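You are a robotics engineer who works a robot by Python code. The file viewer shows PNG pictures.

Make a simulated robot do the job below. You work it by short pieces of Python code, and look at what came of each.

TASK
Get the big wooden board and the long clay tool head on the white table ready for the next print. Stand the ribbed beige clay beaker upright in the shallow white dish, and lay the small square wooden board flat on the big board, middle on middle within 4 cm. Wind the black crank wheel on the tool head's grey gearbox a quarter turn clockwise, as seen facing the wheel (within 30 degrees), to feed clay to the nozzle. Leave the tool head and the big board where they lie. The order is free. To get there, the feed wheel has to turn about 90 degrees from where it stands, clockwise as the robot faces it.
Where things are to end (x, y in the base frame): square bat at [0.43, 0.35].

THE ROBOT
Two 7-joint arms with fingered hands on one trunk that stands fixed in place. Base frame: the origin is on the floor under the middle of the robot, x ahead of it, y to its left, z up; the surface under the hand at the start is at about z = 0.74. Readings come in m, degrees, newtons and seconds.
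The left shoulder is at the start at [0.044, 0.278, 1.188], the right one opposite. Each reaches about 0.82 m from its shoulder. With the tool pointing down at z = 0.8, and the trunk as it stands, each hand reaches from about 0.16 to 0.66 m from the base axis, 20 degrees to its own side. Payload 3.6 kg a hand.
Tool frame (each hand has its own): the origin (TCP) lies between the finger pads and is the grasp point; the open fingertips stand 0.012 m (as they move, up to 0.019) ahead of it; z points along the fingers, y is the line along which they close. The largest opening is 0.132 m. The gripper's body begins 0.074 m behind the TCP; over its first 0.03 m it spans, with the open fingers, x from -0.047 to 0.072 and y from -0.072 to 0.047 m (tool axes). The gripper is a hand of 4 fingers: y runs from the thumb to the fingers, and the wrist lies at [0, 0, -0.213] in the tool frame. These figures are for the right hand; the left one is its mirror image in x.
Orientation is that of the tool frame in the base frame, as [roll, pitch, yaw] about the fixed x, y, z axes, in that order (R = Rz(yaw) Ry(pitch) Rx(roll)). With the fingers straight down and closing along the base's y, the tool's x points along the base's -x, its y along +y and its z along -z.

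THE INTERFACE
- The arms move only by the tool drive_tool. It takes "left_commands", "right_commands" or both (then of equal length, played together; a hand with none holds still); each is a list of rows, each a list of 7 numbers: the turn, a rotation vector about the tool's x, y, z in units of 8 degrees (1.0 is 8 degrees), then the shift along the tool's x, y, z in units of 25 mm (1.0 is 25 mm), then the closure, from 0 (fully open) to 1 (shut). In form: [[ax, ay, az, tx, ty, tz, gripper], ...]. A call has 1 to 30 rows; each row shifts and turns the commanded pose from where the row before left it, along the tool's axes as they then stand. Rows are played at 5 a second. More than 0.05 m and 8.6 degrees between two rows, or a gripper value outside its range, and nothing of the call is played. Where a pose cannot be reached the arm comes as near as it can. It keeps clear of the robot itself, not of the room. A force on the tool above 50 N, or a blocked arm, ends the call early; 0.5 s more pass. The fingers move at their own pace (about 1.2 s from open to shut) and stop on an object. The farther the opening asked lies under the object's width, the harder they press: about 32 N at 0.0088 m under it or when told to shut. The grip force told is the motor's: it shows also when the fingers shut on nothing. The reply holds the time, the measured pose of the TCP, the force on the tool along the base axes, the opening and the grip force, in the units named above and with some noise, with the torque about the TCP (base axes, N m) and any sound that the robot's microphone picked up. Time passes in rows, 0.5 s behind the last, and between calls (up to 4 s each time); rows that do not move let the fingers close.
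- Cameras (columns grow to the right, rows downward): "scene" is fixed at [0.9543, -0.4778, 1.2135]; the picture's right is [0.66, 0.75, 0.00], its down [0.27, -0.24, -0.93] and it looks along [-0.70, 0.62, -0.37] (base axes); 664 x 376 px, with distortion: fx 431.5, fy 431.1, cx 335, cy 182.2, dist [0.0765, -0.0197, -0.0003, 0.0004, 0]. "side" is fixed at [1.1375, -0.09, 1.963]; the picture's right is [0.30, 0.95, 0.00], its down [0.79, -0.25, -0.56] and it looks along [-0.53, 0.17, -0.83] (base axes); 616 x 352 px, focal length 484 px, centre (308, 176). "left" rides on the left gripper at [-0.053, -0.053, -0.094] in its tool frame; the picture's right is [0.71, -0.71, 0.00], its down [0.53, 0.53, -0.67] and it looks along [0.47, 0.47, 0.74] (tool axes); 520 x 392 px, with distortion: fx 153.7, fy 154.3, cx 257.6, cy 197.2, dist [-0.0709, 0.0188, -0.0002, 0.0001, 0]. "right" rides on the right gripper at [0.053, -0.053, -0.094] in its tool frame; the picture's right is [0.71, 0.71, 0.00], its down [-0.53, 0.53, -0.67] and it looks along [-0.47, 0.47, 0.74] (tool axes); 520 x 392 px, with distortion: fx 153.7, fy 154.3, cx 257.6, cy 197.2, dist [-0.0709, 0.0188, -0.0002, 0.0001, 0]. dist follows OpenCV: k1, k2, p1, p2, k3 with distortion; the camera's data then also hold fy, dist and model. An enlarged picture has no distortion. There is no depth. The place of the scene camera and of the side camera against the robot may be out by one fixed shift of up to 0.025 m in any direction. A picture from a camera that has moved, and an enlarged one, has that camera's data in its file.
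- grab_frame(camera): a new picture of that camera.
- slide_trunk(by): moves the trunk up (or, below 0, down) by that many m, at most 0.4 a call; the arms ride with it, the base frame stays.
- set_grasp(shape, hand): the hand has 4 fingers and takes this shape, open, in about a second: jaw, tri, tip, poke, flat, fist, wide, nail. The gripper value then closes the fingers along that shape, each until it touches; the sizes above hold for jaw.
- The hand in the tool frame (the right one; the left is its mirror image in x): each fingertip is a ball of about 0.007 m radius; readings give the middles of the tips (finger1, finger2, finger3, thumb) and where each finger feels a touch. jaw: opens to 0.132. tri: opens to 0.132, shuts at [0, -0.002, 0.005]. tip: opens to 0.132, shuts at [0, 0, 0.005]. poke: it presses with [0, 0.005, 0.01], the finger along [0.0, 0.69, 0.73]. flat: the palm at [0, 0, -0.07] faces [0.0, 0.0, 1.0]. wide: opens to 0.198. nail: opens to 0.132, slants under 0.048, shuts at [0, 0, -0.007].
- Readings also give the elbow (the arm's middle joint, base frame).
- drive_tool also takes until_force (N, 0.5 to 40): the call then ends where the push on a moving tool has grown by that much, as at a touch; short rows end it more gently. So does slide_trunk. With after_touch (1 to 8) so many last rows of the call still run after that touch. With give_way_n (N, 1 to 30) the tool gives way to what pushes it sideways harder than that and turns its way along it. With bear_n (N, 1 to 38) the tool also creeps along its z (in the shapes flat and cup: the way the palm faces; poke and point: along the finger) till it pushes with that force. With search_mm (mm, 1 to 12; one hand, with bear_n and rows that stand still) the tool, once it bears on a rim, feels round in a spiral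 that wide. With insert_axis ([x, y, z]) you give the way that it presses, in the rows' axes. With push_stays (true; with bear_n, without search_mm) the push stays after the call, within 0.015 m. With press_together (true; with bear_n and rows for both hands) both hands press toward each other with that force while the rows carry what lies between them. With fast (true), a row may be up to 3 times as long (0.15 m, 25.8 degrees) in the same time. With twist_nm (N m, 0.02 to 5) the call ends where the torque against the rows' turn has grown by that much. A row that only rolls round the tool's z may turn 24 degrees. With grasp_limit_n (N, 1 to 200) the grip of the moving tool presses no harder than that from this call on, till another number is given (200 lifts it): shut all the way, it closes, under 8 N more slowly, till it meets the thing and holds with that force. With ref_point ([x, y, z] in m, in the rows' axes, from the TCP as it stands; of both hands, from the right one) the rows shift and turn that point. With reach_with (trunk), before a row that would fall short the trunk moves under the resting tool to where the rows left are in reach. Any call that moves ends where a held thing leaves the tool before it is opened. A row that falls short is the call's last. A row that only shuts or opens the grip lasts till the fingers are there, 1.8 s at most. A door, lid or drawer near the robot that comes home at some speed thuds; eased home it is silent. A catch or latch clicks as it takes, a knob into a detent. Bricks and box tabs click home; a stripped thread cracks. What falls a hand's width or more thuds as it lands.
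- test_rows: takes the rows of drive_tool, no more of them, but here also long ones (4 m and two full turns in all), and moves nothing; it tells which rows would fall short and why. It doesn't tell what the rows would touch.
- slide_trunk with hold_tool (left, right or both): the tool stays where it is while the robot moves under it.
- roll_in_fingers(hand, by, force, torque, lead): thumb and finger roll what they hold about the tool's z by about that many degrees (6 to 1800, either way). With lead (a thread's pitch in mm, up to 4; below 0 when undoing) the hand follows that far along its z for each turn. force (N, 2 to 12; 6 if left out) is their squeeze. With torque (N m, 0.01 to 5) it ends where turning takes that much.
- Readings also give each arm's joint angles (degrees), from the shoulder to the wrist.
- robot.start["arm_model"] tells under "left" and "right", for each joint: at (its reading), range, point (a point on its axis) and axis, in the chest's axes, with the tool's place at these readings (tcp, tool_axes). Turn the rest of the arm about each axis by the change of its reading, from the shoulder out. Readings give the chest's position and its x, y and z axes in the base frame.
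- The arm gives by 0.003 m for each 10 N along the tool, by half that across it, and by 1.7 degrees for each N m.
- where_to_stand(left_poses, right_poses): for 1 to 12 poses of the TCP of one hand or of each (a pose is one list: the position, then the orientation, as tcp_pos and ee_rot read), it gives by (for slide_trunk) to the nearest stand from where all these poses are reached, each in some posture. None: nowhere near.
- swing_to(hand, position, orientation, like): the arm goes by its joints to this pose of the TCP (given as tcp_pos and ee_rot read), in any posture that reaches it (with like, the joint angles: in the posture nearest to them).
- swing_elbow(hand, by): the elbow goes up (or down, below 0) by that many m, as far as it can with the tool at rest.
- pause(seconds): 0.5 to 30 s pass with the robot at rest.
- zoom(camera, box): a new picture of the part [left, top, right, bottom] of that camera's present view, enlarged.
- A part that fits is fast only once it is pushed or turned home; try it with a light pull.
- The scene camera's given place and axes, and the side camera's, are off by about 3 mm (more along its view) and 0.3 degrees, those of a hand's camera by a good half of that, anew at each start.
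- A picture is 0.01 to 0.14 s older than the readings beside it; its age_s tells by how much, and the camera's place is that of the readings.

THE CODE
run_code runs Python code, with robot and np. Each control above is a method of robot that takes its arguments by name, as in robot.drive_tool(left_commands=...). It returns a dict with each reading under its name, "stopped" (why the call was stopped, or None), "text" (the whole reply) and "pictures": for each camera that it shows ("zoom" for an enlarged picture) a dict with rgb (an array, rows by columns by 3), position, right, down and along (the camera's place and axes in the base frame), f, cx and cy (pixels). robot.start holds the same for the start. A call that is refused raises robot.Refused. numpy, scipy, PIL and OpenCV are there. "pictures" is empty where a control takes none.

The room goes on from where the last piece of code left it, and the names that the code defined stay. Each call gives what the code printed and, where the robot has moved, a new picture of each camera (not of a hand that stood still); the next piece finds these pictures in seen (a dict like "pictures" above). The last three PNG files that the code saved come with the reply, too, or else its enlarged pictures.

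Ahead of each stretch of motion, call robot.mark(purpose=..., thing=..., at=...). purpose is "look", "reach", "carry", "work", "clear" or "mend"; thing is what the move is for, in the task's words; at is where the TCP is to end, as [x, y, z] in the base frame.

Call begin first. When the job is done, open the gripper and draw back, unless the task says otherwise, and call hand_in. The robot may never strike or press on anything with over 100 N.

Request:
begin()

```text
The code runs in /workdir/runs/start0.
time_s: 0.0
left_tcp_pos: [0.409, 0.2453, 1.0697]
left_ee_rot: [-180.0, -0.1, 180.0]
left_force: [-0.3, -0.2, 0.4]
left_moment: [0.0, -0.02, 0.03]
left_opening: 0.1321
left_grip_force: 0.0
left_shape: jaw
left_fingertips: [[-0.0726, 0.0003, 0.0047], [-0.0006, 0.0729, 0.0044], [0.0728, 0.0004, 0.0046], [-0.0006, -0.0732, 0.004]]
left_joint angles: [75.9, 63.5, -50.3, 113.4, -81.0, 104.5, -23.0]
left_elbow: [0.2734, 0.4889, 1.2085]
right_tcp_pos: [0.4081, -0.0925, 1.1394]
right_ee_rot: [-180.0, 0.0, -180.0]
right_force: [-0.4, 0.6, -0.1]
right_moment: [-0.02, 0.01, -0.01]
right_opening: 0.132
right_grip_force: 0.0
right_shape: jaw
right_fingertips: [[0.0716, -0.0005, 0.0049], [-0.0004, 0.072, 0.0049], [-0.0717, 0.0005, 0.0042], [0.0002, -0.0731, 0.005]]
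right_joint angles: [92.4, 37.9, -51.1, 98.3, 101.0, -111.6, -7.4]
right_elbow: [0.3448, -0.3518, 1.2432]
trunk travel left (down, up): [-0.45, 0.226]
chest position: [0.0051, 0.0003, 1.172]
chest axes: [[0.9998, 0.0, -0.0219], [0.0, 1.0, 0.0], [0.0219, 0.0, 0.9998]]
at 0 s; pictures: scene, right, left, side
```

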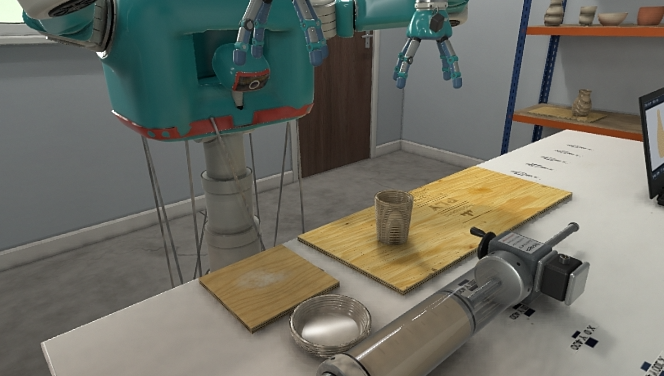

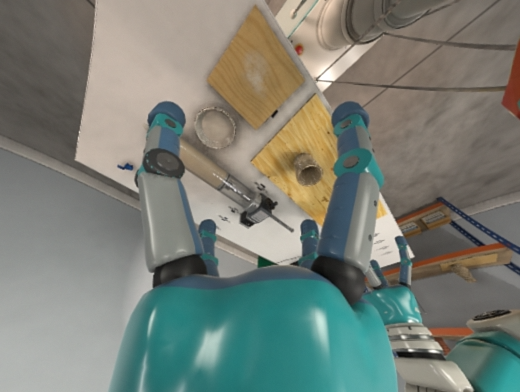

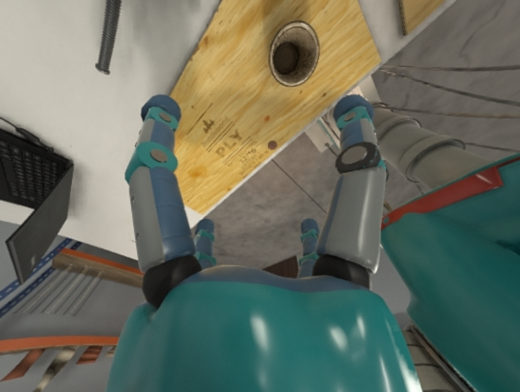

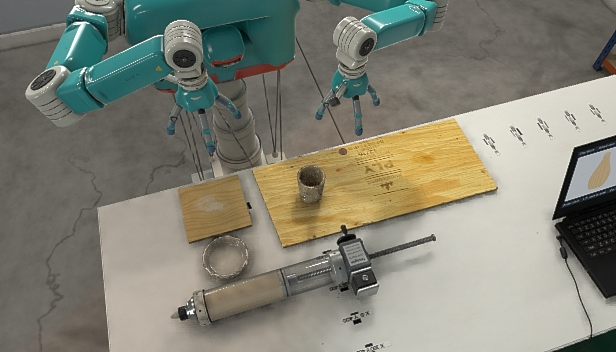

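```python
import numpy as np, cv2, json
from PIL import Image
print(robot.start.keys())
for k,v in robot.start['pictures'].items():
    print(k,{a:(b if a!='rgb' else b.shape) for a,b in v.items()})
print(json.dumps(robot.start['arm_model'],default=str))
def save(p,name):
    Image.fromarray(np.asarray(p['rgb']).astype(np.uint8)).save(name)
Z={}
Z['s1']=robot.zoom(camera='scene',box=[440,200,610,320])['pictures']['zoom']
Z['s2']=robot.zoom(camera='scene',box=[180,220,400,376])['pictures']['zoom']
Z['d1']=robot.zoom(camera='side',box=[300,205,450,310])['pictures']['zoom']
for k in Z:
    print(k,{a:(b if a!='rgb' else b.shape) for a,b in Z[k].items()})
    save(Z[k],k+'.png')
```

```text
dict_keys(['stopped', 'text', 'time_s', 'left_tcp_pos', 'left_ee_rot', 'left_force', 'left_moment', 'left_opening', 'left_grip_force', 'left_shape', 'left_fingertips', 'left_joint angles', 'left_elbow', 'right_tcp_pos', 'right_ee_rot', 'right_force', 'right_moment', 'right_opening', 'right_grip_force', 'right_shape', 'right_fingertips', 'right_joint angles', 'right_elbow', 'trunk travel left (down, up)', 'chest position', 'chest axes', 'pictures', 'arm_model'])
scene {'position': array([ 0.9543, -0.4778,  1.2135]), 'right': array([0.6622, 0.7494, 0.    ]), 'down': array([ 0.2736, -0.2418, -0.931 ]), 'along': array([-0.6976,  0.6164, -0.3651]), 'f': 431.5, 'cx': 335.0, 'cy': 182.2, 'fy': 431.1, 'dist': array([ 0.0765, -0.0197, -0.0003,  0.0004,  0.    ]), 'model': 'radial', 'age_s': 0.123, 'rgb': (376, 664, 3)}
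right {'position': array([ 0.3551, -0.1458,  1.2345]), 'right': array([-7.070e-01,  7.072e-01,  3.000e-04]), 'down': array([0.5261, 0.5256, 0.6685]), 'along': array([ 0.4727,  0.4728, -0.7437]), 'f': 153.7, 'cx': 257.6, 'cy': 197.2, 'fy': 154.3, 'dist': array([-0.0709,  0.0188, -0.0002,  0.0001,  0.    ]), 'model': 'radial', 'age_s': 0.118, 'rgb': (392, 520, 3)}
left {'position': array([0.4633, 0.1939, 1.1643]), 'right': array([-0.7066, -0.7076,  0.0026]), 'down': array([-0.525 ,  0.5266,  0.6686]), 'along': array([-0.4744,  0.4711, -0.7437]), 'f': 153.7, 'cx': 257.6, 'cy': 197.2, 'fy': 154.3, 'dist': array([-0.0709,  0.0188, -0.0002,  0.0001,  0.    ]), 'model': 'radial', 'age_s': 0.108, 'rgb': (392, 520, 3)}
side {'position': array([ 1.1375, -0.09  ,  1.963 ]), 'right': array([0.3039, 0.9527, 0.    ]), 'down': array([ 0.7884, -0.2515, -0.5615]), 'along': array([-0.5349,  0.1706, -0.8275]), 'f': 483.6, 'cx': 308.0, 'cy': 176.0, 'age_s': 0.116, 'rgb': (352, 616, 3)}
{"left": {"at": [75.87, 63.55, -50.29, 113.4, -81.01, 104.54, -22.99], "range": [[-66.0, 170.0], [-23.0, 147.0], [-147.0, 147.0], [2.0, 144.0], [-164.0, 164.0], [-115.0, 115.0], [-172.0, 172.0]], "point": [[0.0189, 0.2145, 0.0015], [0.0383, 0.2781, 0.016], [0.101, 0.3475, 0.021], [0.2674, 0.4904, 0.0417], [0.3277, 0.4206, 0.0705], [0.4007, 0.2461, 0.1214], [0.4019, 0.2461, 0.0664]], "axis": [[0.0003, -0.9553, -0.2955], [0.2433, -0.2866, 0.9267], [-0.6692, -0.7412, -0.0535], [0.2615, -0.1674, -0.9506], [-0.3726, 0.891, -0.2595], [0.9203, 0.3907, 0.02], [-0.0218, 0.0002, 0.9998]], "slides": [false, false, false, false, false, false, false], "tcp": [0.4053, 0.246, -0.0915], "tool_axes": [[-0.9998, -0.0002, -0.0218], [-0.0002, 1.0, -0.0002], [0.0218, -0.0002, -0.9998]]}, "right": {"at": [92.37, 37.94, -51.07, 98.31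, 101.0, -111.62, -7.43], "range": [[-66.0, 170.0], [-23.0, 147.0], [-147.0, 147.0], [2.0, 144.0], [-164.0, 164.0], [-115.0, 115.0], [-172.0, 172.0]], "point": [[0.0189, -0.2146, 0.0015], [0.0389, -0.2765, 0.0215], [0.1264, -0.3071, 0.0348], [0.3377, -0.3527, 0.0775], [0.3759, -0.2735, 0.1175], [0.3977, -0.0929, 0.1901], [0.3989, -0.0929, 0.1352]], "axis": [[-0.0003, -0.9553, 0.2955], [0.0422, -0.2952, -0.9545], [0.9342, -0.327, 0.1424], [-0.2554, -0.3344, 0.9072], [0.1113, 0.9219, 0.3711], [0.9915, -0.1284, 0.0215], [0.0217, 0.0002, -0.9998]], "slides": [false, false, false, false, false, false, false], "tcp": [0.4024, -0.0929, -0.0227], "tool_axes": [[-0.9998, -0.0008, -0.0217], [-0.0008, 1.0, 0.0002], [0.0217, 0.0002, -0.9998]]}}
s1 {'position': array([ 0.9543, -0.4778,  1.2135]), 'right': array([0.6622, 0.7494, 0.    ]), 'down': array([ 0.2736, -0.2418, -0.931 ]), 'along': array([-0.6976,  0.6164, -0.3651]), 'f': 1366.2, 'cx': -256.3, 'cy': -55.1, 'age_s': 0.123, 'rgb': (377, 664, 3)}
s2 {'position': array([ 0.9543, -0.4778,  1.2135]), 'right': array([0.6622, 0.7494, 0.    ]), 'down': array([ 0.2736, -0.2418, -0.931 ]), 'along': array([-0.6976,  0.6164, -0.3651]), 'f': 1057.5, 'cx': 440.6, 'cy': -92.0, 'age_s': 0.123, 'rgb': (377, 664, 3)}
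d1 {'position': array([ 1.1375, -0.09  ,  1.963 ]), 'right': array([0.3039, 0.9527, 0.    ]), 'down': array([ 0.7884, -0.2515, -0.5615]), 'along': array([-0.5349,  0.1706, -0.8275]), 'f': 1621.1, 'cx': 83.4, 'cy': -97.2, 'age_s': 0.116, 'rgb': (352, 616, 3)}
at 0 s; pictures: s1.png, s2.png, d1.png
```

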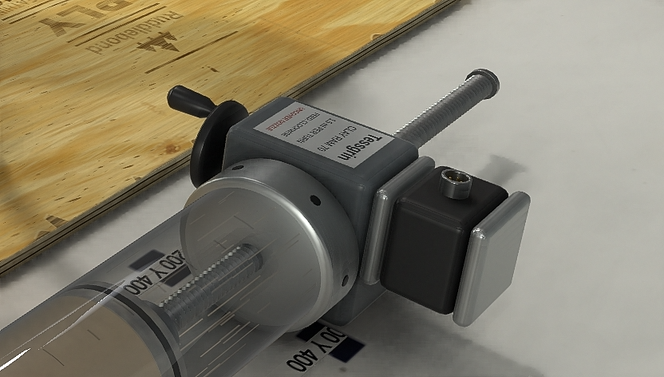

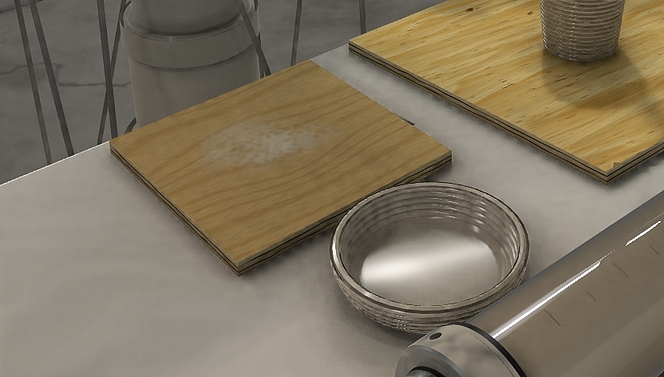

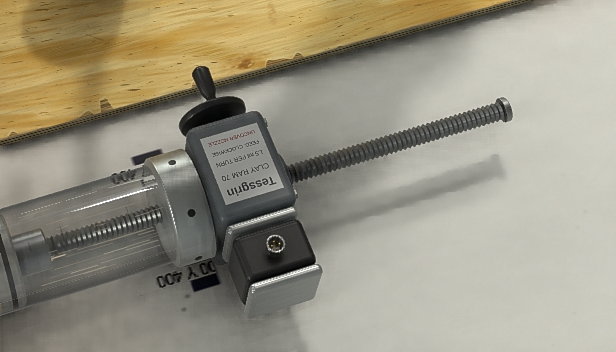

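```python
def zm(name,cam,box):
    Z[name]=robot.zoom(camera=cam,box=box)['pictures']['zoom']; save(Z[name],name+'.png'); return Z[name]
zm('d2','side',[320,220,390,275])
zm('d3','side',[155,275,255,340])
zm('d4','side',[165,160,335,290])
```

```text
at 0 s; pictures: d2.png, d3.png, d4.png
```

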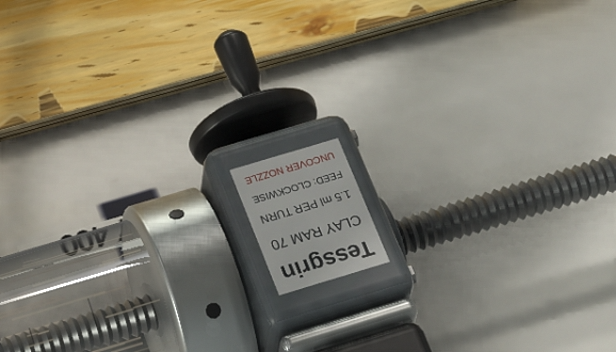

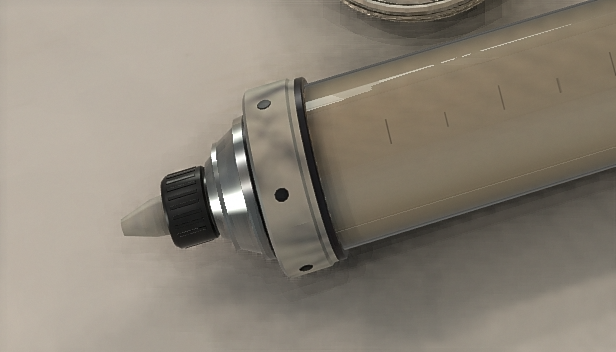

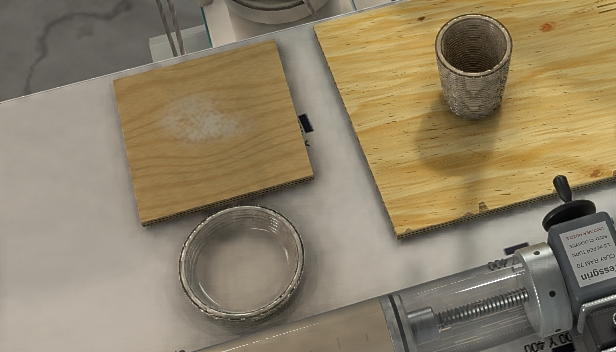

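```python
zm('r1','right',[90,130,170,190])
zm('r2','right',[170,0,350,160])
zm('r3','right',[200,140,340,245])
```

```text
at 0 s; pictures: r1.png, r2.png, r3.png
```

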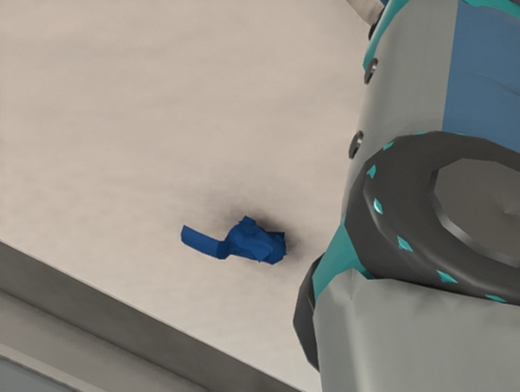

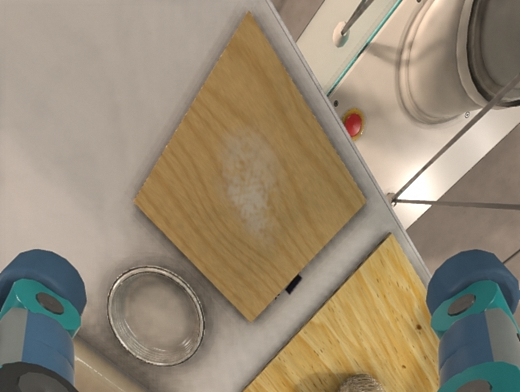

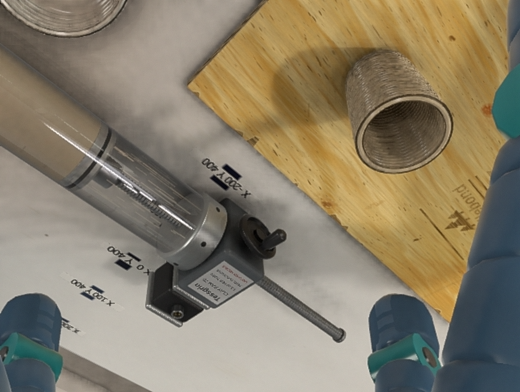

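```python
from scipy.spatial.transform import Rotation as Rot
from scipy.optimize import least_squares
np.set_printoptions(precision=4,suppress=True)
def ray(p,u,v):
    f=p['f'];fy=p.get('fy',f)
    x=(u-p['cx'])/f;y=(v-p['cy'])/fy
    if p.get('dist') is not None:
        K=np.array([[f,0,p['cx']],[0,fy,p['cy']],[0,0,1.]])
        x,y=cv2.undistortPointsIter(np.array([[[u,v]]],float),K,np.array(p['dist'],float),None,None,(3,100,1e-9))[0,0]
    d=np.array(p['right'])*x+np.array(p['down'])*y+np.array(p['along'])
    return np.array(p['position'],float),d/np.linalg.norm(d)
def proj(p,X):
    X=np.atleast_2d(X)-np.array(p['position'])
    c=np.stack([X@p['right'],X@p['down'],X@p['along']],1)
    x=c[:,0]/c[:,2];y=c[:,1]/c[:,2]
    if p.get('dist') is not None:
        k1,k2,p1,p2,k3=p['dist'];r2=x*x+y*y
        s=1+k1*r2+k2*r2**2+k3*r2**3
        x,y=x*s+2*p1*x*y+p2*(r2+2*x*x),y*s+p1*(r2+2*y*y)+2*p2*x*y
    return np.stack([x*p['f']+p['cx'],y*p.get('fy',p['f'])+p['cy']],1)
def onz(p,u,v,z):
    o,d=ray(p,u,v);return o+d*(z-o[2])/d[2]
def tri(obs):
    A=np.zeros((3,3));b=np.zeros(3);R=[]
    for p,u,v in obs:
        o,d=ray(p,u,v);M=np.eye(3)-np.outer(d,d);A+=M;b+=M@o;R.append((o,M))
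    X=np.linalg.solve(A,b)
    return X,np.array([np.linalg.norm(M@(X-o)) for o,M in R])
pts={'A':[(249,11),(110,141),(113,80)],'B':[(366,204),(312,60),(275,40)],'C':[(251,319),(452,151),(313,175)],'D':[(135,201),(239,264),(141,221)]}
for k,(a,b,c) in pts.items():
    print(k,tri([(Z['s2'],*b),(Z['d4'],*c)]),tri([(Z['r2'],*a),(Z['s2'],*b),(Z['d4'],*c)]), onz(Z['r2'],*a,0.752))
zm('l1','left',[230,0,420,130])
zm('l2','left',[120,100,300,240])
zm('d5','side',[240,105,510,260])
```

```text
A (array([ 0.2953, -0.2211,  0.7685]), array([0., 0.])) (array([ 0.2919, -0.2187,  0.7648]), array([0.0038, 0.0014, 0.003 ])) [ 0.2903 -0.2167  0.752 ]
B (array([ 0.2988, -0.0425,  0.7707]), array([0.0001, 0.0001])) (array([ 0.2952, -0.0406,  0.7679]), array([0.0017, 0.0006, 0.0022])) [ 0.2919 -0.0356  0.752 ]
C (array([ 0.4754, -0.0434,  0.7713]), array([0.0003, 0.0003])) (array([ 0.4678, -0.0408,  0.7629]), array([0.0036, 0.0042, 0.0035])) [ 0.4669 -0.04    0.752 ]
D (array([ 0.4732, -0.2208,  0.7684]), array([0.0008, 0.0008])) (array([ 0.4675, -0.2179,  0.7613]), array([0.0033, 0.0013, 0.0042])) [ 0.4687 -0.2161  0.752 ]
at 0 s; pictures: l1.png, l2.png, d5.png
```

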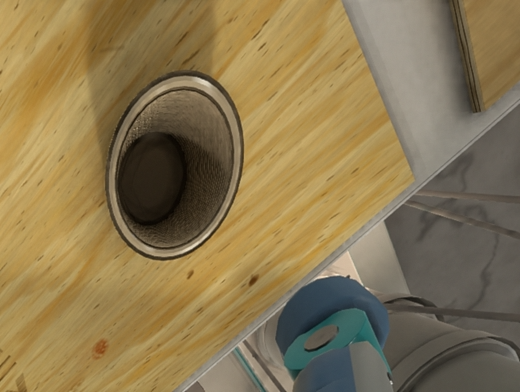

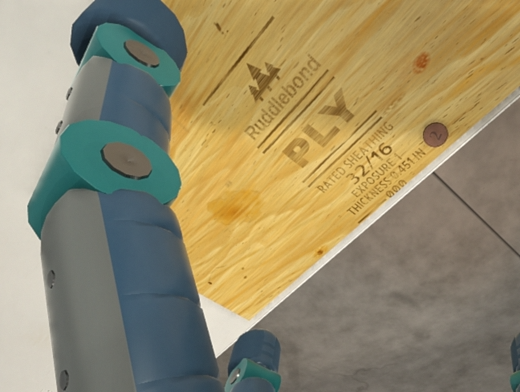

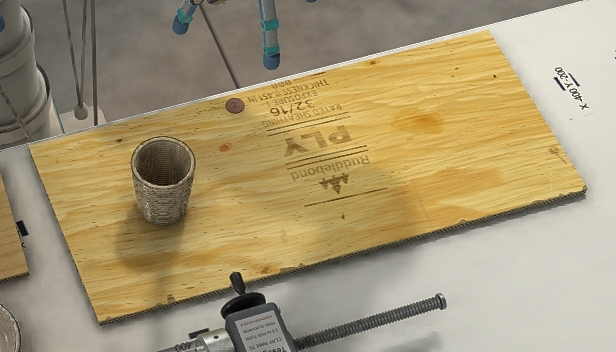

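```python
S=robot.start
def pose(r,h):
    return np.array(r[h+'_tcp_pos'],float),Rot.from_euler('xyz',r[h+'_ee_rot'],degrees=True).as_matrix()
def overlay(p,pts3,name,shift=np.zeros(3),rad=None):
    im=np.ascontiguousarray(np.asarray(p['rgb']).astype(np.uint8)).copy()
    im=cv2.resize(im,None,fx=2,fy=2,interpolation=cv2.INTER_CUBIC)
    for q in proj(p,np.array(pts3)+shift):
        cv2.circle(im,(int(round(q[0]*2+0.5)),int(round(q[1]*2+0.5))),2,(255,0,0),-1)
    Image.fromarray(im).save(name)
tips={}
for h in ['left','right']:
    t,R=pose(S,h);tips[h]=np.array(S[h+'_fingertips'])@R.T+t
    print(h,tips[h])
zm('f1','scene',[380,20,480,100]);zm('f2','scene',[220,0,340,80]);zm('f3','side',[305,80,395,145]);zm('f4','side',[155,90,255,165])
for n,h in [('f1','left'),('f2','right'),('f3','left'),('f4','right')]:
    print(n,proj(Z[n],tips[h]))
save(Z['f1'],'f1.png');save(Z['f3'],'f3.png');save(Z['f4'],'f4.png')
```

```text
left [[0.4816 0.2456 1.0649]
 [0.4096 0.3182 1.0653]
 [0.3362 0.2457 1.0652]
 [0.4096 0.1721 1.0657]]
right [[ 0.3365 -0.093   1.1345]
 [ 0.4085 -0.0205  1.1345]
 [ 0.4798 -0.092   1.1352]
 [ 0.4079 -0.1656  1.1344]]
f1 [[451.8701 353.3824]
 [408.7018 311.8744]
 [178.1146 309.5704]
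 [195.9587 349.0236]]
f2 [[235.0914 303.1018]
 [536.9544 305.1055]
 [506.1298 342.4232]
 [154.5268 342.9285]]
f3 [[354.4368 298.7679]
 [445.9464 144.0853]
 [243.2057  67.9513]
 [144.0109 217.297 ]]
f4 [[289.448   66.1871]
 [467.2064 138.4936]
 [349.5715 287.0713]
 [164.2651 209.4401]]
at 0 s; pictures: f1.png, f3.png, f4.png
```

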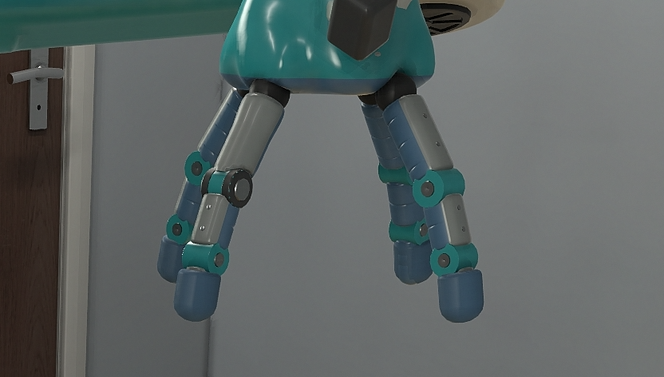

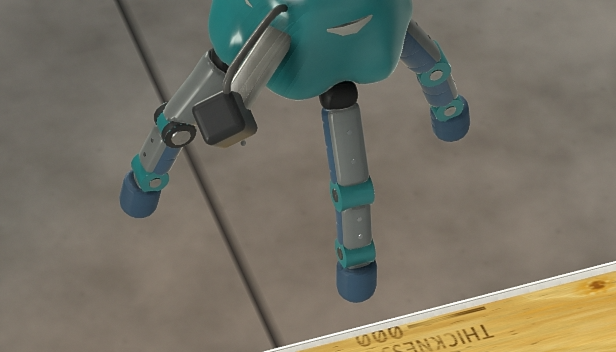

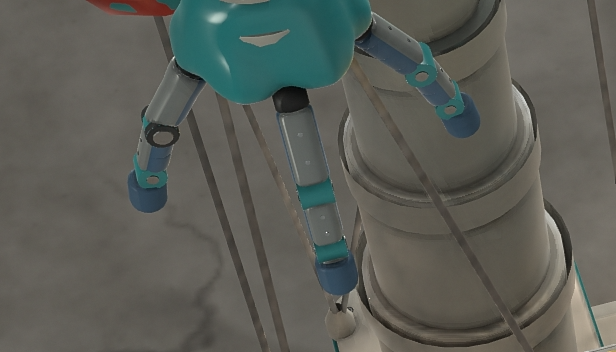

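```python
cam_of={'s':'scene','d':'side','r':'right','l':'left'}
camname={'f1':'scene','f2':'scene','f3':'side','f4':'side'}
def cam(n): return camname.get(n,cam_of.get(n[0]))
known=[('f1',(461,305),tips['left'][0]),('f1',(414,268),tips['left'][1]),('f1',(196,304),tips['left'][3]),
       ('f3',(357,285),tips['left'][0]),('f3',(451,126),tips['left'][1]),('f3',(139,201),tips['left'][3]),
       ('f4',(463,122),tips['right'][1]),('f4',(338,276),tips['right'][2]),('f4',(148,195),tips['right'][3])]
feat={'A':[('r2',249,11),('s2',110,141),('d4',113,80)],
 'B':[('r2',366,204),('s2',312,60),('d4',275,40),('l1',483,110)],
 'C':[('r2',251,319),('s2',452,151),('d4',313,175)],
 'D':[('r2',135,201),('s2',239,264),('d4',141,221)],
 'E':[('r2',391,233),('s2',349,40),('d4',314,26),('l1',414,178),('d5',29,146)],
 'F':[('r3',188,86),('s2',608,173),('d4',396,235),('d5',99,321)],
 'coin':[('l2',435,134),('d5',234,105)],
 'G':[('l2',250,321),('d5',489,30)],
 'knob':[('r3',281,235),('s1',175,96),('d2',231,40)],
 'rodend':[('r3',339,335),('s1',483,84),('d1',504,109)]}
def corr(p,c,par):
    q=dict(p);dp,dr=par[c]
    R=Rot.from_rotvec(dr).as_matrix()
    q['position']=np.array(p['position'])+dp
    for k in ['right','down','along']: q[k]=R@np.array(p[k])
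    return q
names=list(feat)
X0=np.array([tri([(Z[n],u,v) for n,u,v in feat[k]])[0] for k in names])
cams=['scene','side','right','left']
def unpack(x):
    sh=x[:3];par={}
    for i,c in enumerate(cams):
        par[c]=(x[3+6*i:6+6*i]+(sh if i<2 else 0),x[6+6*i:9+6*i])
    return par,x[27:].reshape(-1,3)
def res(x):
    par,X=unpack(x);r=[]
    for n,uv,P in known:
        r+=list((proj(corr(Z[n],cam(n),par),P)[0]-uv)/4)
    for k,P in zip(names,X):
        for n,u,v in feat[k]:
            r+=list((proj(corr(Z[n],cam(n),par),P)[0]-(u,v))/1.5)
    for i,c in enumerate(cams):
        s=1 if i<2 else 0.6
        r+=list(x[3+6*i:6+6*i]/(0.003*s))+list(x[6+6*i:9+6*i]/(np.radians(0.3)*s))
    r+=list(x[:3]/0.02)
    return np.array(r)
sol=least_squares(res,np.r_[np.zeros(27),X0.ravel()],x_scale=0.01)
PAR,X=unpack(sol.x)
print(sol.cost,sol.x[:3]);print({c:(PAR[c][0],np.degrees(PAR[c][1])) for c in cams})
for k,P in zip(names,X): print(k,P)
print(np.round(res(sol.x),1))
```

```text
10.146499221103388 [-0.0061  0.0035 -0.0171]
{'scene': (array([-0.0062,  0.0038, -0.0169]), array([-0.1959,  0.031 , -0.1629])), 'side': (array([-0.006 ,  0.0032, -0.0176]), array([ 0.0095, -0.0375,  0.0274])), 'right': (array([ 0.0008, -0.0003, -0.0016]), array([-0.1377, -0.0278,  0.0419])), 'left': (array([-0.0005,  0.0006, -0.0012]), array([ 0.0458,  0.0028, -0.0586]))}
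A [ 0.2917 -0.2179  0.7525]
B [ 0.2938 -0.0389  0.7536]
C [ 0.4691 -0.0399  0.7523]
D [ 0.4693 -0.2175  0.7519]
E [0.2883 0.0051 0.7535]
F [0.5614 0.024  0.7529]
coin [0.313  0.2864 0.7628]
G [0.289  0.6817 0.7523]
knob [0.5858 0.1833 0.8226]
rodend [0.6737 0.4107 0.7857]
[-0.5  0.7 -0.   0.5  0.8  0.1 -0.2 -0.3 -0.5  0.4  0.8  0.1 -1.   0.3
  0.2 -0.6  0.7 -0.   0.1  0.1 -0.1 -0.  -0.   0.  -0.6 -0.3 -0.3 -0.4
  0.2 -0.4 -0.5 -0.2  0.1  1.4 -0.6  0.5 -0.  -0.5 -0.  -0.2 -0.2 -0.3
  0.4  0.6 -0.2  0.5  0.4  0.2 -0.7 -0.2  0.2  0.5 -0.5  0.3 -0.5 -0.3
 -0.3 -0.2  0.8 -0.3 -0.   0.4  0.4 -0.2  0.7 -0.1 -0.1 -0.4  0.  -0.3
  0.6 -0.9  1.  -0.3 -0.4 -0.   0.1 -0.4 -0.1 -0.3  0.1  0.5 -0.1  0.1
  0.  -0.7  0.1 -0.5  0.  -0.1 -0.2  0.  -0.1  0.1  0.5 -0.2 -0.9 -0.8
 -0.2  0.2 -0.3  0.4 -0.7  0.3  0.  -0.3 -0.3  0.2 -0.9]
at 0 s; pictures: none, as the robot has not moved
```

```python
def C(n): return corr(Z[n],cam(n),PAR)
zm('r4','right',[252,188,288,216])
zm('s3','scene',[460,215,530,265])
zm('d6','side',[328,220,368,250])
```

```text
at 0 s; pictures: r4.png, s3.png, d6.png
```

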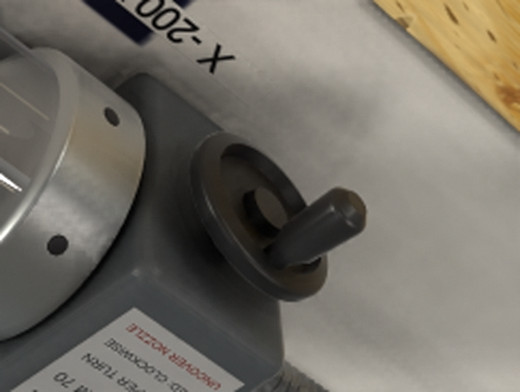

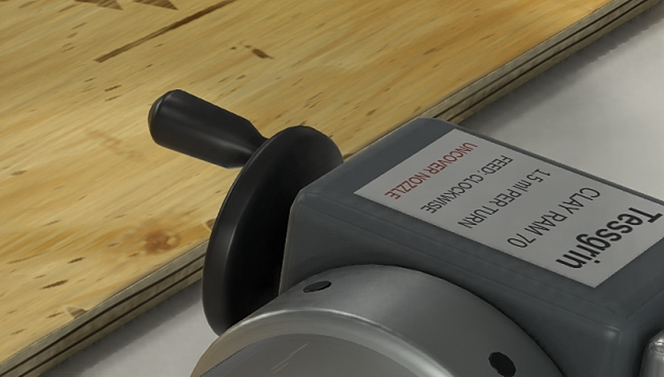

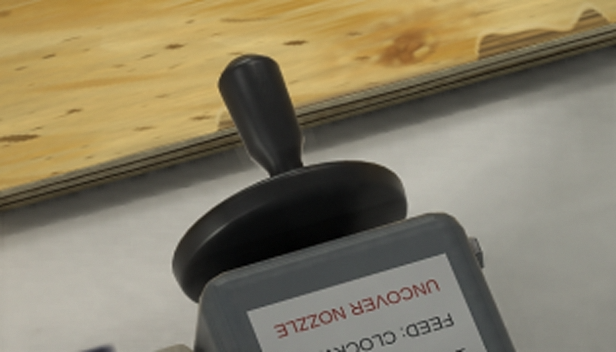

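```python
def T(obs): return tri([(C(n),u,v) for n,u,v in obs])
print('label corners')
L1=T([('r4',135,308),('s3',354,192),('d6',247,311)]);print(L1)
L2=T([('s3',455,129),('d6',444,253)]);print(L2)
L3=T([('s1',354,169),('d2',277,296)]);print(L3)
L4=T([('s1',392,138),('d2',389,262)]);print(L4)
print('knob tip',T([('r4',350,208),('s3',160,113),('d6',247,68)]))
print('knob base',T([('r4',283,252),('s3',258,155),('d6',288,172)]))
print('rod end',T([('r3',339,335),('s1',483,84),('d1',504,109)]))
print('nozzle ray',onz(C('d3'),123,227,0.785))
zm('s4','scene',[355,180,435,255]); zm('d7','side',[285,158,340,210]); zm('d8','side',[195,228,260,288])
```

```text
label corners
(array([0.6461, 0.1603, 0.8353]), array([0.0007, 0.0008, 0.0002]))
(array([0.6456, 0.2059, 0.8343]), array([0.0002, 0.0002]))
(array([0.7015, 0.1595, 0.8343]), array([0.0001, 0.0001]))
(array([0.7005, 0.2059, 0.8338]), array([0.0008, 0.0008]))
knob tip (array([0.5848, 0.1826, 0.8234]), array([0.0009, 0.0014, 0.0007]))
knob base (array([0.6106, 0.1835, 0.8217]), array([0.0008, 0.001 , 0.0006]))
rod end (array([0.6738, 0.4105, 0.7861]), array([0.0004, 0.0006, 0.0005]))
nozzle ray [ 0.6743 -0.2892  0.785 ]
at 0 s; pictures: s4.png, d7.png, d8.png
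```

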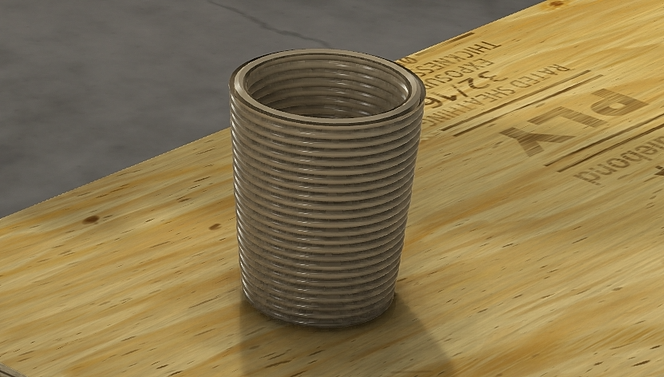

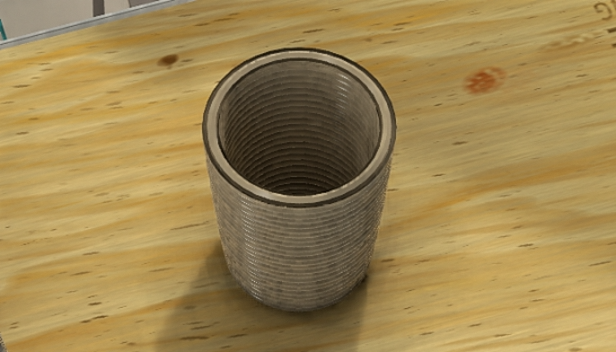

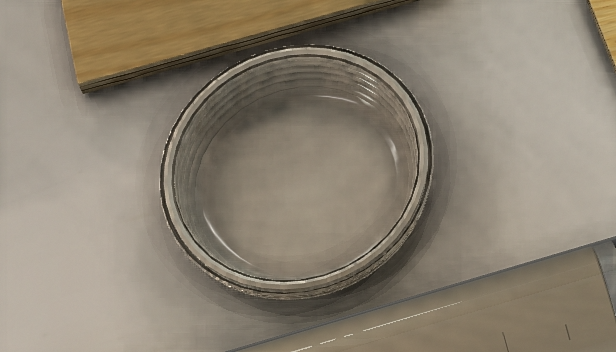

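```python
def circ(c,r,axis='z',n=360):
    a=np.linspace(0,2*np.pi,n,endpoint=False)
    if axis=='z': return np.array(c)+r*np.stack([np.cos(a),np.sin(a),0*a],1)
    return np.array(c)+r*np.stack([0*a,np.cos(a),np.sin(a)],1)
def fitc(obs,x0,axis='z',fixz=None):
    def f(x):
        c=np.array(x[:3]); 
        if fixz is not None: c[2]=fixz
        r=[]
        for n,pp in obs:
            q=proj(C(n),circ(c,x[3],axis,3000))
            for p in pp: r.append(np.min(np.linalg.norm(q-p,axis=1)))
        return np.array(r)
    s=least_squares(f,x0,x_scale=0.01,diff_step=1e-4);return s.x,np.round(s.fun,1)
print('beaker rim',fitc([('s4',[(229,85),(425,88),(328,48),(328,124)]),('d7',[(203,128),(396,126),(300,47),(300,207)]),('l1',[(106,180),(243,140),(188,70),(158,260)]),('r3',[(356,138),(453,122),(410,94),(398,174)])],[0.42,0.14,0.85,0.04]))
print('beaker foot',fitc([('s4',[(243,296),(394,298),(320,328),(275,321),(365,321)]),('d7',[(298,312),(250,296),(345,296)])],[0.42,0.14,0.752,0.03],fixz=0.7525))
print('dish rim',fitc([('d8',[(160,185),(433,160),(310,44),(285,290)]),('s2',[(331,250),(529,243),(430,182),(425,312)]),('r2',[(108,310),(205,322),(148,265),(162,367)])],[0.54,-0.14,0.77,0.06]))
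print('wheel rim',fitc([('r4',[(190,175),(222,131),(328,262),(293,301)]),('s3',[(300,126),(203,290),(240,175)]),('d6',[(172,268),(407,197),(300,168)])],[0.62,0.183,0.8,0.028],axis='x'))
print('hub',T([('r4',268,208),('r4',268,208),('d6',292,225)]))
print('big H',onz(C('d5'),586,187,0.7525),'coin',onz(C('d5'),234,105,0.754),onz(C('l2'),435,134,0.754))
print('table edge',onz(C('d4'),0,101,0.74),onz(C('d4'),112,72,0.74),onz(C('d4'),300,24,0.74),onz(C('s2'),0,185,0.74),onz(C('r2'),290,45,0.74))
print('thick',T([('s2',239,276),('d8',83,93)]),T([('s2',239,264),('d8',81,83)]))
```

```text
beaker rim (array([0.4278, 0.1469, 0.8484, 0.0392]), array([2. , 1.8, 0.5, 0.6, 0.7, 0.1, 0.1, 0.5, 1.6, 2. , 1.6, 0.1, 0.9,
       0.4, 0.9, 1.2]))
beaker foot (array([0.4261, 0.1484, 0.752 , 0.0316]), array([0.5, 1.2, 1.9, 0.3, 3. , 1.7, 1.9, 1. ]))
dish rim (array([ 0.5492, -0.1294,  0.7696,  0.0606]), array([1.2, 1.4, 1.2, 0.9, 0.1, 0.8, 0.9, 0.9, 0.1, 0.3, 0.6, 1.7]))
wheel rim (array([0.6164, 0.1829, 0.8035, 0.0285]), array([5.4, 1.1, 2. , 2.3, 5.5, 4.4, 3.5, 4.9, 0.1, 2.2]))
hub (array([0.6148, 0.1843, 0.8014]), array([0.0002, 0.0002, 0.0004]))
big H [0.5682 0.6763 0.7525] coin [0.3067 0.2877 0.754 ] [0.3099 0.2891 0.754 ]
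table edge [ 0.2727 -0.3398  0.74  ] [ 0.2722 -0.2187  0.74  ] [ 0.2721 -0.0072  0.74  ] [ 0.2726 -0.2932  0.74  ] [ 0.2772 -0.1805  0.74  ]
thick (array([ 0.4703, -0.2182,  0.7432]), array([0.0004, 0.0004])) (array([ 0.4696, -0.2172,  0.7516]), array([0.0003, 0.0003]))
at 0 s; pictures: none, as the robot has not moved
```

```python
from scipy.spatial.transform import Slerp
from scipy.interpolate import CubicSpline, PchipInterpolator
R0=Rot.from_euler('xyz',[180,0,180],degrees=True).as_matrix()
def Rz(a): return Rot.from_euler('z',a,degrees=True).as_matrix()
def Ry(a): return Rot.from_euler('y',a,degrees=True).as_matrix()
def Rx(a): return Rot.from_euler('x',a,degrees=True).as_matrix()
def eul(R): return list(Rot.from_matrix(R).as_euler('xyz',degrees=True))
def P6(p,R): return [float(v) for v in list(p)+eul(R)]
def rows_from(p0,Rc,poses,grips):
    rows=[];p=np.array(p0,float);R=Rc
    for (q,Q),g in zip(poses,grips):
        rv=np.degrees(Rot.from_matrix(R.T@Q).as_rotvec())/8
        t=R.T@(np.array(q)-p)/0.025
        rows.append([float(v) for v in list(rv)+list(t)+[g]]);p=np.array(q,float);R=Q
    return rows
def path(way,n,ease=True):
    # way: list of (pos,R); smooth curve, n poses, eased at both ends
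    P=np.array([w[0] for w in way],float);Rs=Rot.from_matrix([w[1] for w in way])
    d=np.linalg.norm(np.diff(P,axis=0),axis=1)
    a=np.array([np.degrees((Rs[i].inv()*Rs[i+1]).magnitude()) for i in range(len(way)-1)])
    s=np.r_[0,np.cumsum(np.maximum(np.hypot(d,a*0.004),1e-6))];s/=s[-1]
    f=PchipInterpolator(s,P,axis=0)
    rv=(Rs[0].inv()*Rs).as_rotvec();g=PchipInterpolator(s,rv,axis=0)
    u=np.linspace(0,1,1001)
    PP=f(u);RV=g(u)
    L=np.r_[0,np.cumsum(np.hypot(np.linalg.norm(np.diff(PP,axis=0),axis=1),np.degrees(np.linalg.norm(np.diff(RV,axis=0),axis=1))*0.004)+1e-12)];L/=L[-1]
    t=np.arange(1,n+1)/n
    if ease:
        tt=np.linspace(0,1,1001);v=np.clip(np.minimum(tt,1-tt)/0.25,0,1);v=np.sin(v*np.pi/2)
        c=np.r_[0,np.cumsum((v[1:]+v[:-1])/2)];c/=c[-1];t=np.interp(t,tt,c)
    uu=np.interp(t,L,u)
    return [(f(x),(Rs[0]*Rot.from_rotvec(g(x))).as_matrix()) for x in uu]
def mx(rows):
    r=np.array(rows);return round(np.linalg.norm(r[:,:3],axis=1).max()*8,1),round(np.linalg.norm(r[:,3:6],axis=1).max()*0.025,4)
BK=np.array([0.427,0.1475]);DISH=np.array([0.549,-0.1294]);SB=np.array([0.381,-0.1286]);HUB=np.array([0.615,0.1833,0.802])
def Rwheel(phi,t=28): return Rx(phi)@Ry(-t)@R0
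print(Rwheel(0)[:,2],Rwheel(-40)[:,2],Rwheel(40)[:,2])
r=robot.where_to_stand(right_poses=[P6([*BK,0.83],R0),P6([*BK,0.90],R0),P6([*DISH,0.82],R0),P6([*DISH,0.9],R0)],
   left_poses=[P6([*SB,0.728],R0),P6([*SB,0.80],R0),P6([0.43,0.35,0.74],R0),P6([0.594,0.183,0.822],Rwheel(-45)),P6([0.594,0.163,0.802],Rwheel(45))])
print(r['text'])
pr,Rr=pose(S,'right');pl,Rl=pose(S,'left')
ps=path([(pr,Rr),([0.423,0.11,0.96],R0),([*BK,0.89],R0),([*BK,0.83],R0)],16)
rr=rows_from(pr,Rr,ps,[0]*16)
pl_=path([(pl,Rl),([0.47,0.40,1.0],Rwheel(-30,20))],16)
rl=rows_from(pl,Rl,pl_,[0]*16)
print(mx(rr),mx(rl))
t=robot.test_rows(right_commands=rr,left_commands=rl);print(t)
```

```text
[ 0.4695  0.     -0.8829] [ 0.4695 -0.5675 -0.6764] [ 0.4695  0.5675 -0.6764]
by: None
(np.float64(0.0), np.float64(0.0316)) (np.float64(2.7), np.float64(0.0138))
{'stopped': None, 'text': "right hand would fall short: row 12, 13, 15, 16 (row 12: the arm would meet the robot's body; short by 0.028 m and 0.0 degrees; the last pose is in reach with the trunk moved by -0.35 m; with reach_with the robot looks for a place from which the rows are in reach)\nleft fingertips at the last pose, as now bent (base frame): [[0.54, 0.411, 1.02], [0.471, 0.462, 0.962], [0.403, 0.386, 0.977], [0.471, 0.335, 1.035]]\nright fingertips at the last pose, as now bent (base frame): [[0.354, 0.147, 0.827], [0.426, 0.219, 0.827], [0.498, 0.147, 0.827], [0.426, 0.074, 0.827]]", 'right hand would fall short': "row 12, 13, 15, 16 (row 12: the arm would meet the robot's body; short by 0.028 m and 0.0 degrees; the last pose is in reach with the trunk moved by -0.35 m; with reach_with the robot looks for a place from which the rows are in reach)", 'left fingertips at the last pose, as now bent (base frame)': [[0.54, 0.411, 1.02], [0.471, 0.462,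 0.962], [0.403, 0.386, 0.977], [0.471, 0.335, 1.035]], 'right fingertips at the last pose, as now bent (base frame)': [[0.354, 0.147, 0.827], [0.426, 0.219, 0.827], [0.498, 0.147, 0.827], [0.426, 0.074, 0.827]], 'pictures': {}}
at 0 s; pictures: scene, side
```

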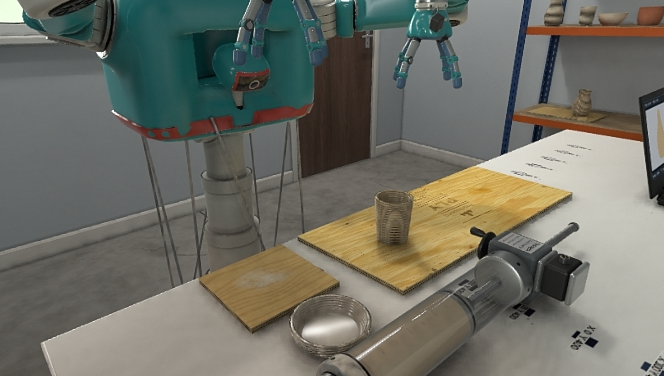

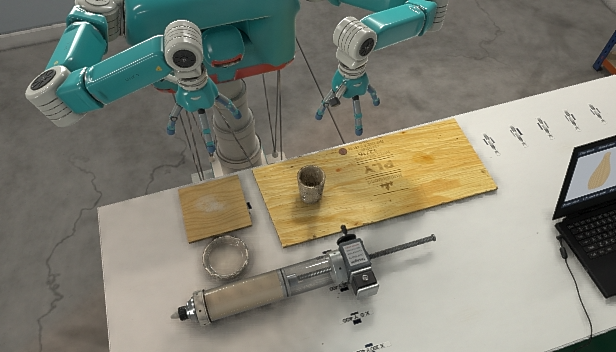

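```python
def wts(h,*ps):
    try:
        r=robot.where_to_stand(**{h+'_poses':[P6(p,R) for p,R in ps]});return r.get('by')
    except robot.Refused as e: return 'refused '+str(e)
for h in ['right','left']:
    for nm,p in [('beaker',[*BK,0.83]),('beaker up',[*BK,0.89]),('dish',[*DISH,0.82]),('dish up',[*DISH,0.89]),('sb',[*SB,0.728]),('sb up',[*SB,0.79]),('tgt',[0.43,0.35,0.74])]:
        print(h,nm,wts(h,(p,R0)))
for phi,p in [(-45,[0.594,0.183,0.822]),(0,[0.594,0.169,0.816]),(25,[0.594,0.163,0.802]),(45,[0.594,0.163,0.802])]:
    print(phi,wts('left',(p,Rwheel(phi))))
```

```text
right beaker None
right beaker up None
right dish -0.2
right dish up -0.1
right sb 0.0
right sb up 0.0
right tgt None
left beaker 0.0
left beaker up 0.0
left dish None
left dish up None
left sb -0.3
left sb up -0.4
left tgt 0.0
-45 -0.1
0 -0.1
25 -0.2
45 -0.3
at 0 s; pictures: scene, side
```

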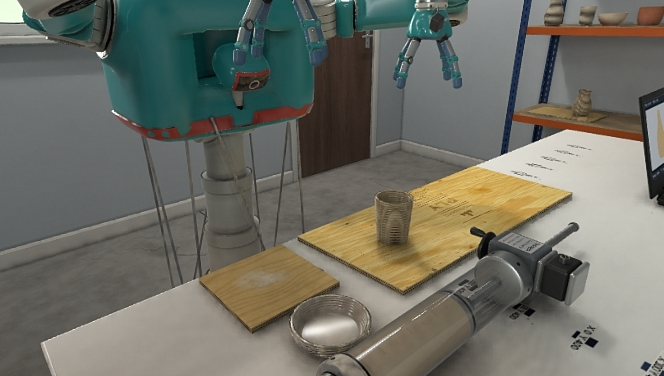

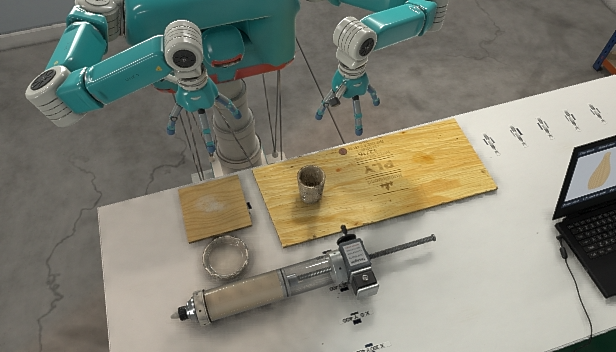

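```python
def lean(az,t,yaw=0):
    # fingers lean by t toward azimuth az
    ax=np.array([np.sin(np.radians(az)),-np.cos(np.radians(az)),0])
    return Rot.from_rotvec(ax*np.radians(t)).as_matrix()@Rz(yaw)@R0
print(lean(90,20)[:,2])
for t in [0,5,10,15,20,30,45]:
    print(t,'right beaker',[wts('right',([*BK,0.825],lean(az,t))) for az in (30,60,90)],'up',wts('right',([*BK,0.875],lean(60,t))),
      'right dish',wts('right',([*DISH,0.82],lean(60,t))),
      'left dish',[wts('left',([*DISH,0.82],lean(az,t))) for az in (-20,-45,-70)])
for yaw in [-135,-90,-45,45,90,135,180]:
    print(yaw,wts('right',([*BK,0.825],lean(0,0,yaw))),wts('left',([*SB,0.728],lean(0,0,yaw))))
```

```text
[ 0.      0.342  -0.9397]
0 right beaker [None, None, None] up None right dish -0.2 left dish [None, None, None]
5 right beaker [None, -0.2, -0.2] up -0.1 right dish -0.2 left dish [None, None, None]
10 right beaker [-0.2, -0.2, -0.2] up -0.1 right dish -0.2 left dish [None, None, None]
15 right beaker [-0.2, -0.2, -0.2] up -0.1 right dish -0.1 left dish [None, None, None]
20 right beaker [-0.2, -0.2, -0.2] up -0.1 right dish -0.1 left dish [None, None, -0.2]
30 right beaker [-0.1, -0.1, -0.2] up 0.0 right dish -0.1 left dish [None, None, -0.2]
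45 right beaker [0.0, 0.0, -0.1] up 0.0 right dish 0.0 left dish [0.0, -0.1, -0.2]
-135 None -0.3
-90 None -0.3
-45 None -0.3
45 None -0.3
90 None -0.3
135 None -0.3
180 None -0.3
at 0 s; pictures: scene, side
```

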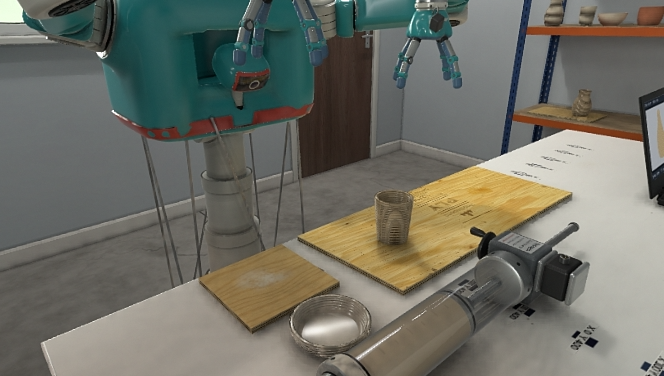

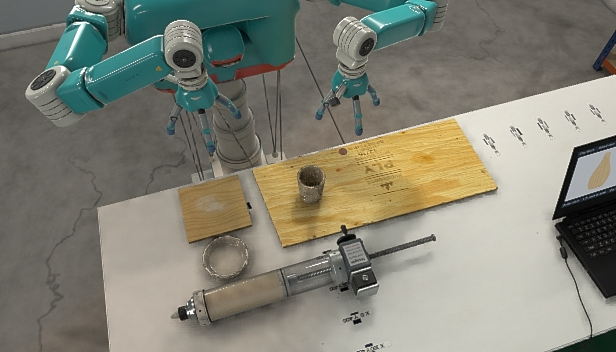

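```python
def wts2(rp,lp):
    kw={}
    if rp: kw['right_poses']=[P6(p,R) for p,R in rp]
    if lp: kw['left_poses']=[P6(p,R) for p,R in lp]
    return robot.where_to_stand(**kw).get('by')
for t in [5,8,10,15]:
    Rb=lean(70,t)
    rp=[([*BK,0.825],Rb),([*BK,0.875],Rb),([*DISH,0.82],Rb),([*DISH,0.875],Rb)]
    lp=[([*SB,0.728],R0),([0.43,0.35,0.74],R0),([*SB,0.76],R0)]
    wp=[([0.594,0.183,0.822],Rwheel(-45)),([0.594,0.163,0.802],Rwheel(25))]
    print(t,wts2(rp,None),wts2(rp,wp),wts2(rp,lp[:2]),wts2(rp,lp),wts2(rp,lp+wp))
print(wts2(None,lp),wts2(None,lp+wp))
for z in [0.73,0.75,0.77,0.79,0.82]:
    print(z,[wts('left',([*SB,z],lean(-70,t))) for t in (0,3,6,10)])
def tst(h,way,n=20):
    p,R=pose(S,h);ps=path([(p,R)]+way,n)
    t=robot.test_rows(**{h+'_commands':rows_from(p,R,ps,[0]*n)});return t['text'].split('\n')[0]
print(tst('right',[([*DISH,0.82],R0)]))
print(tst('right',[([0.42,0.08,0.93],lean(70,10)),([*BK,0.825],lean(70,10))]))
print(tst('left',[([0.594,0.183,0.822],Rwheel(-45))]))
```

```text
5 -0.1 -0.1 -0.1 -0.1 -0.1
8 -0.2 -0.2 -0.1 -0.1 -0.1
10 -0.2 -0.2 -0.1 -0.1 -0.1
15 -0.2 -0.2 -0.3 -0.3 -0.3
-0.3 -0.3
0.73 [-0.3, -0.3, -0.3, -0.3]
0.75 [-0.3, -0.3, -0.3, -0.3]
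0.77 [-0.1, -0.1, -0.1, -0.1]
0.79 [-0.4, -0.4, -0.4, -0.4]
0.82 [-0.4, 0.0, 0.0, 0.0]
every row is in reach
every row is in reach
every row is in reach
at 0 s; pictures: scene, side
```

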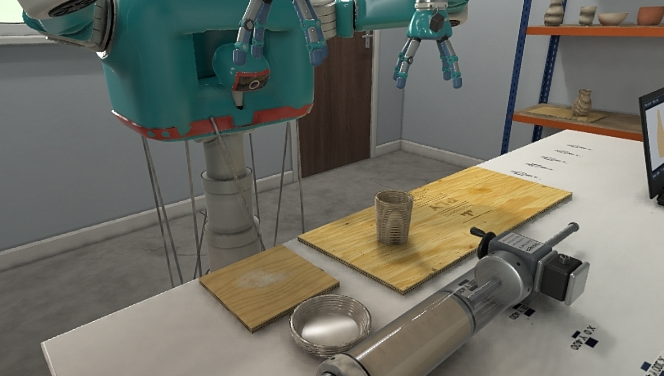

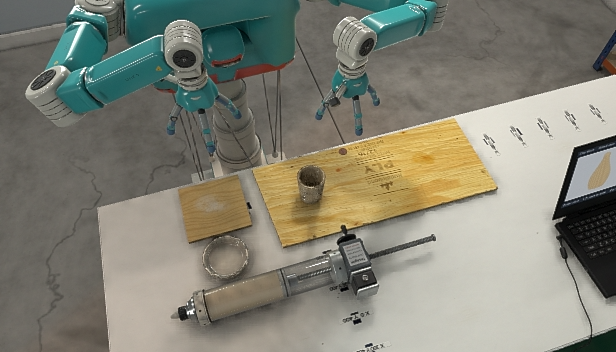

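```python
def tst2(rway,lway,n=30,src=None):
    src=src or S;kw={}
    for h,way in (('right',rway),('left',lway)):
        if way:
            p,R=pose(src,h);kw[h+'_commands']=rows_from(p,R,way,[0]*len(way))
    t=robot.test_rows(**kw);return [l for l in t['text'].split('\n') if 'fingertips' not in l]
for t in [0,3,5,8]:
    Rb=lean(70,t)
    rw=[([0.42,0.08,0.95],Rb),([*BK,0.89],Rb),([*BK,0.825],Rb),([*BK,0.875],Rb),([*DISH,0.875],Rb),([*DISH,0.82],Rb)]
    lw=[([0.45,0.42,1.0],R0)]*6
    print(t,tst2(rw,lw))
for yaw in [0,12,-12,-45,-78]:
    Rb=lean(0,0,yaw)
    lw=[([0.41,0.2,0.95],Rb),([*SB,0.85],Rb),([*SB,0.78],Rb),([*SB,0.75],Rb),([*SB,0.728],Rb),([*SB,0.77],Rb),([0.43,0.35,0.78],Rb),([0.43,0.35,0.74],Rb)]
    rw=[([0.42,-0.40,1.0],R0)]*8
    print(yaw,tst2(rw,lw))
lw=[([0.55,0.25,0.9],Rwheel(-45))]+[([0.594,0.183-0.02*np.sin(np.radians(a)),0.802+0.02*np.cos(np.radians(a))],Rwheel(a-45)) for a in range(0,91,15)]
print(tst2([([0.42,-0.40,1.0],R0)]*8,lw))
```

```text
0 ["right hand would fall short: row 2, 3, 4 (row 2: the arm would meet the robot's body; short by 0.027 m and 0.0 degrees; another posture of the arm reaches the last pose; with reach_with the robot looks for a place from which the rows are in reach)"]
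3 ["right hand would fall short: row 2, 3, 4 (row 2: the arm would meet the robot's body; short by 0.012 m and 0.0 degrees; another posture of the arm reaches the last pose; with reach_with the robot looks for a place from which the rows are in reach)"]
5 ["right hand would fall short: row 3, 4 (row 3: the arm would meet the robot's body; short by 0.062 m and 0.0 degrees; another posture of the arm reaches the last pose; with reach_with the robot looks for a place from which the rows are in reach)"]
8 ["right hand would fall short: row 3 (row 3: the arm would meet the robot's body; short by 0.007 m and 0.0 degrees; another posture of the arm reaches the last pose; with reach_with the robot looks for a place from which the rows are in reach)"]
0 ["left hand would fall short: row 3, 4, 5, 6 (row 3: the arm would meet the robot's body; short by 0.047 m and 0.0 degrees; another posture of the arm reaches the last pose; with reach_with the robot looks for a place from which the rows are in reach)"]
12 ["left hand would fall short: row 3, 4, 5, 6 (row 3: the arm would meet the robot's body; short by 0.047 m and 0.0 degrees; another posture of the arm reaches the last pose; with reach_with the robot looks for a place from which the rows are in reach)"]
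-12 ["left hand would fall short: row 3, 4, 5, 6 (row 3: the arm would meet the robot's body; short by 0.047 m and 0.0 degrees; another posture of the arm reaches the last pose; with reach_with the robot looks for a place from which the rows are in reach)"]
-45 ["left hand would fall short: row 3, 4, 5, 6 (row 3: the arm would meet the robot's body; short by 0.047 m and 0.0 degrees; another posture of the arm reaches the last pose; with reach_with the robot looks for a place from which the rows are in reach)"]
-78 ["left hand would fall short: row 3, 4, 5, 6 (row 3: the arm would meet the robot's body; short by 0.053 m and 0.0 degrees; another posture of the arm reaches the last pose; with reach_with the robot looks for a place from which the rows are in reach)"]
['every row is in reach']
at 0 s; pictures: scene, side
```

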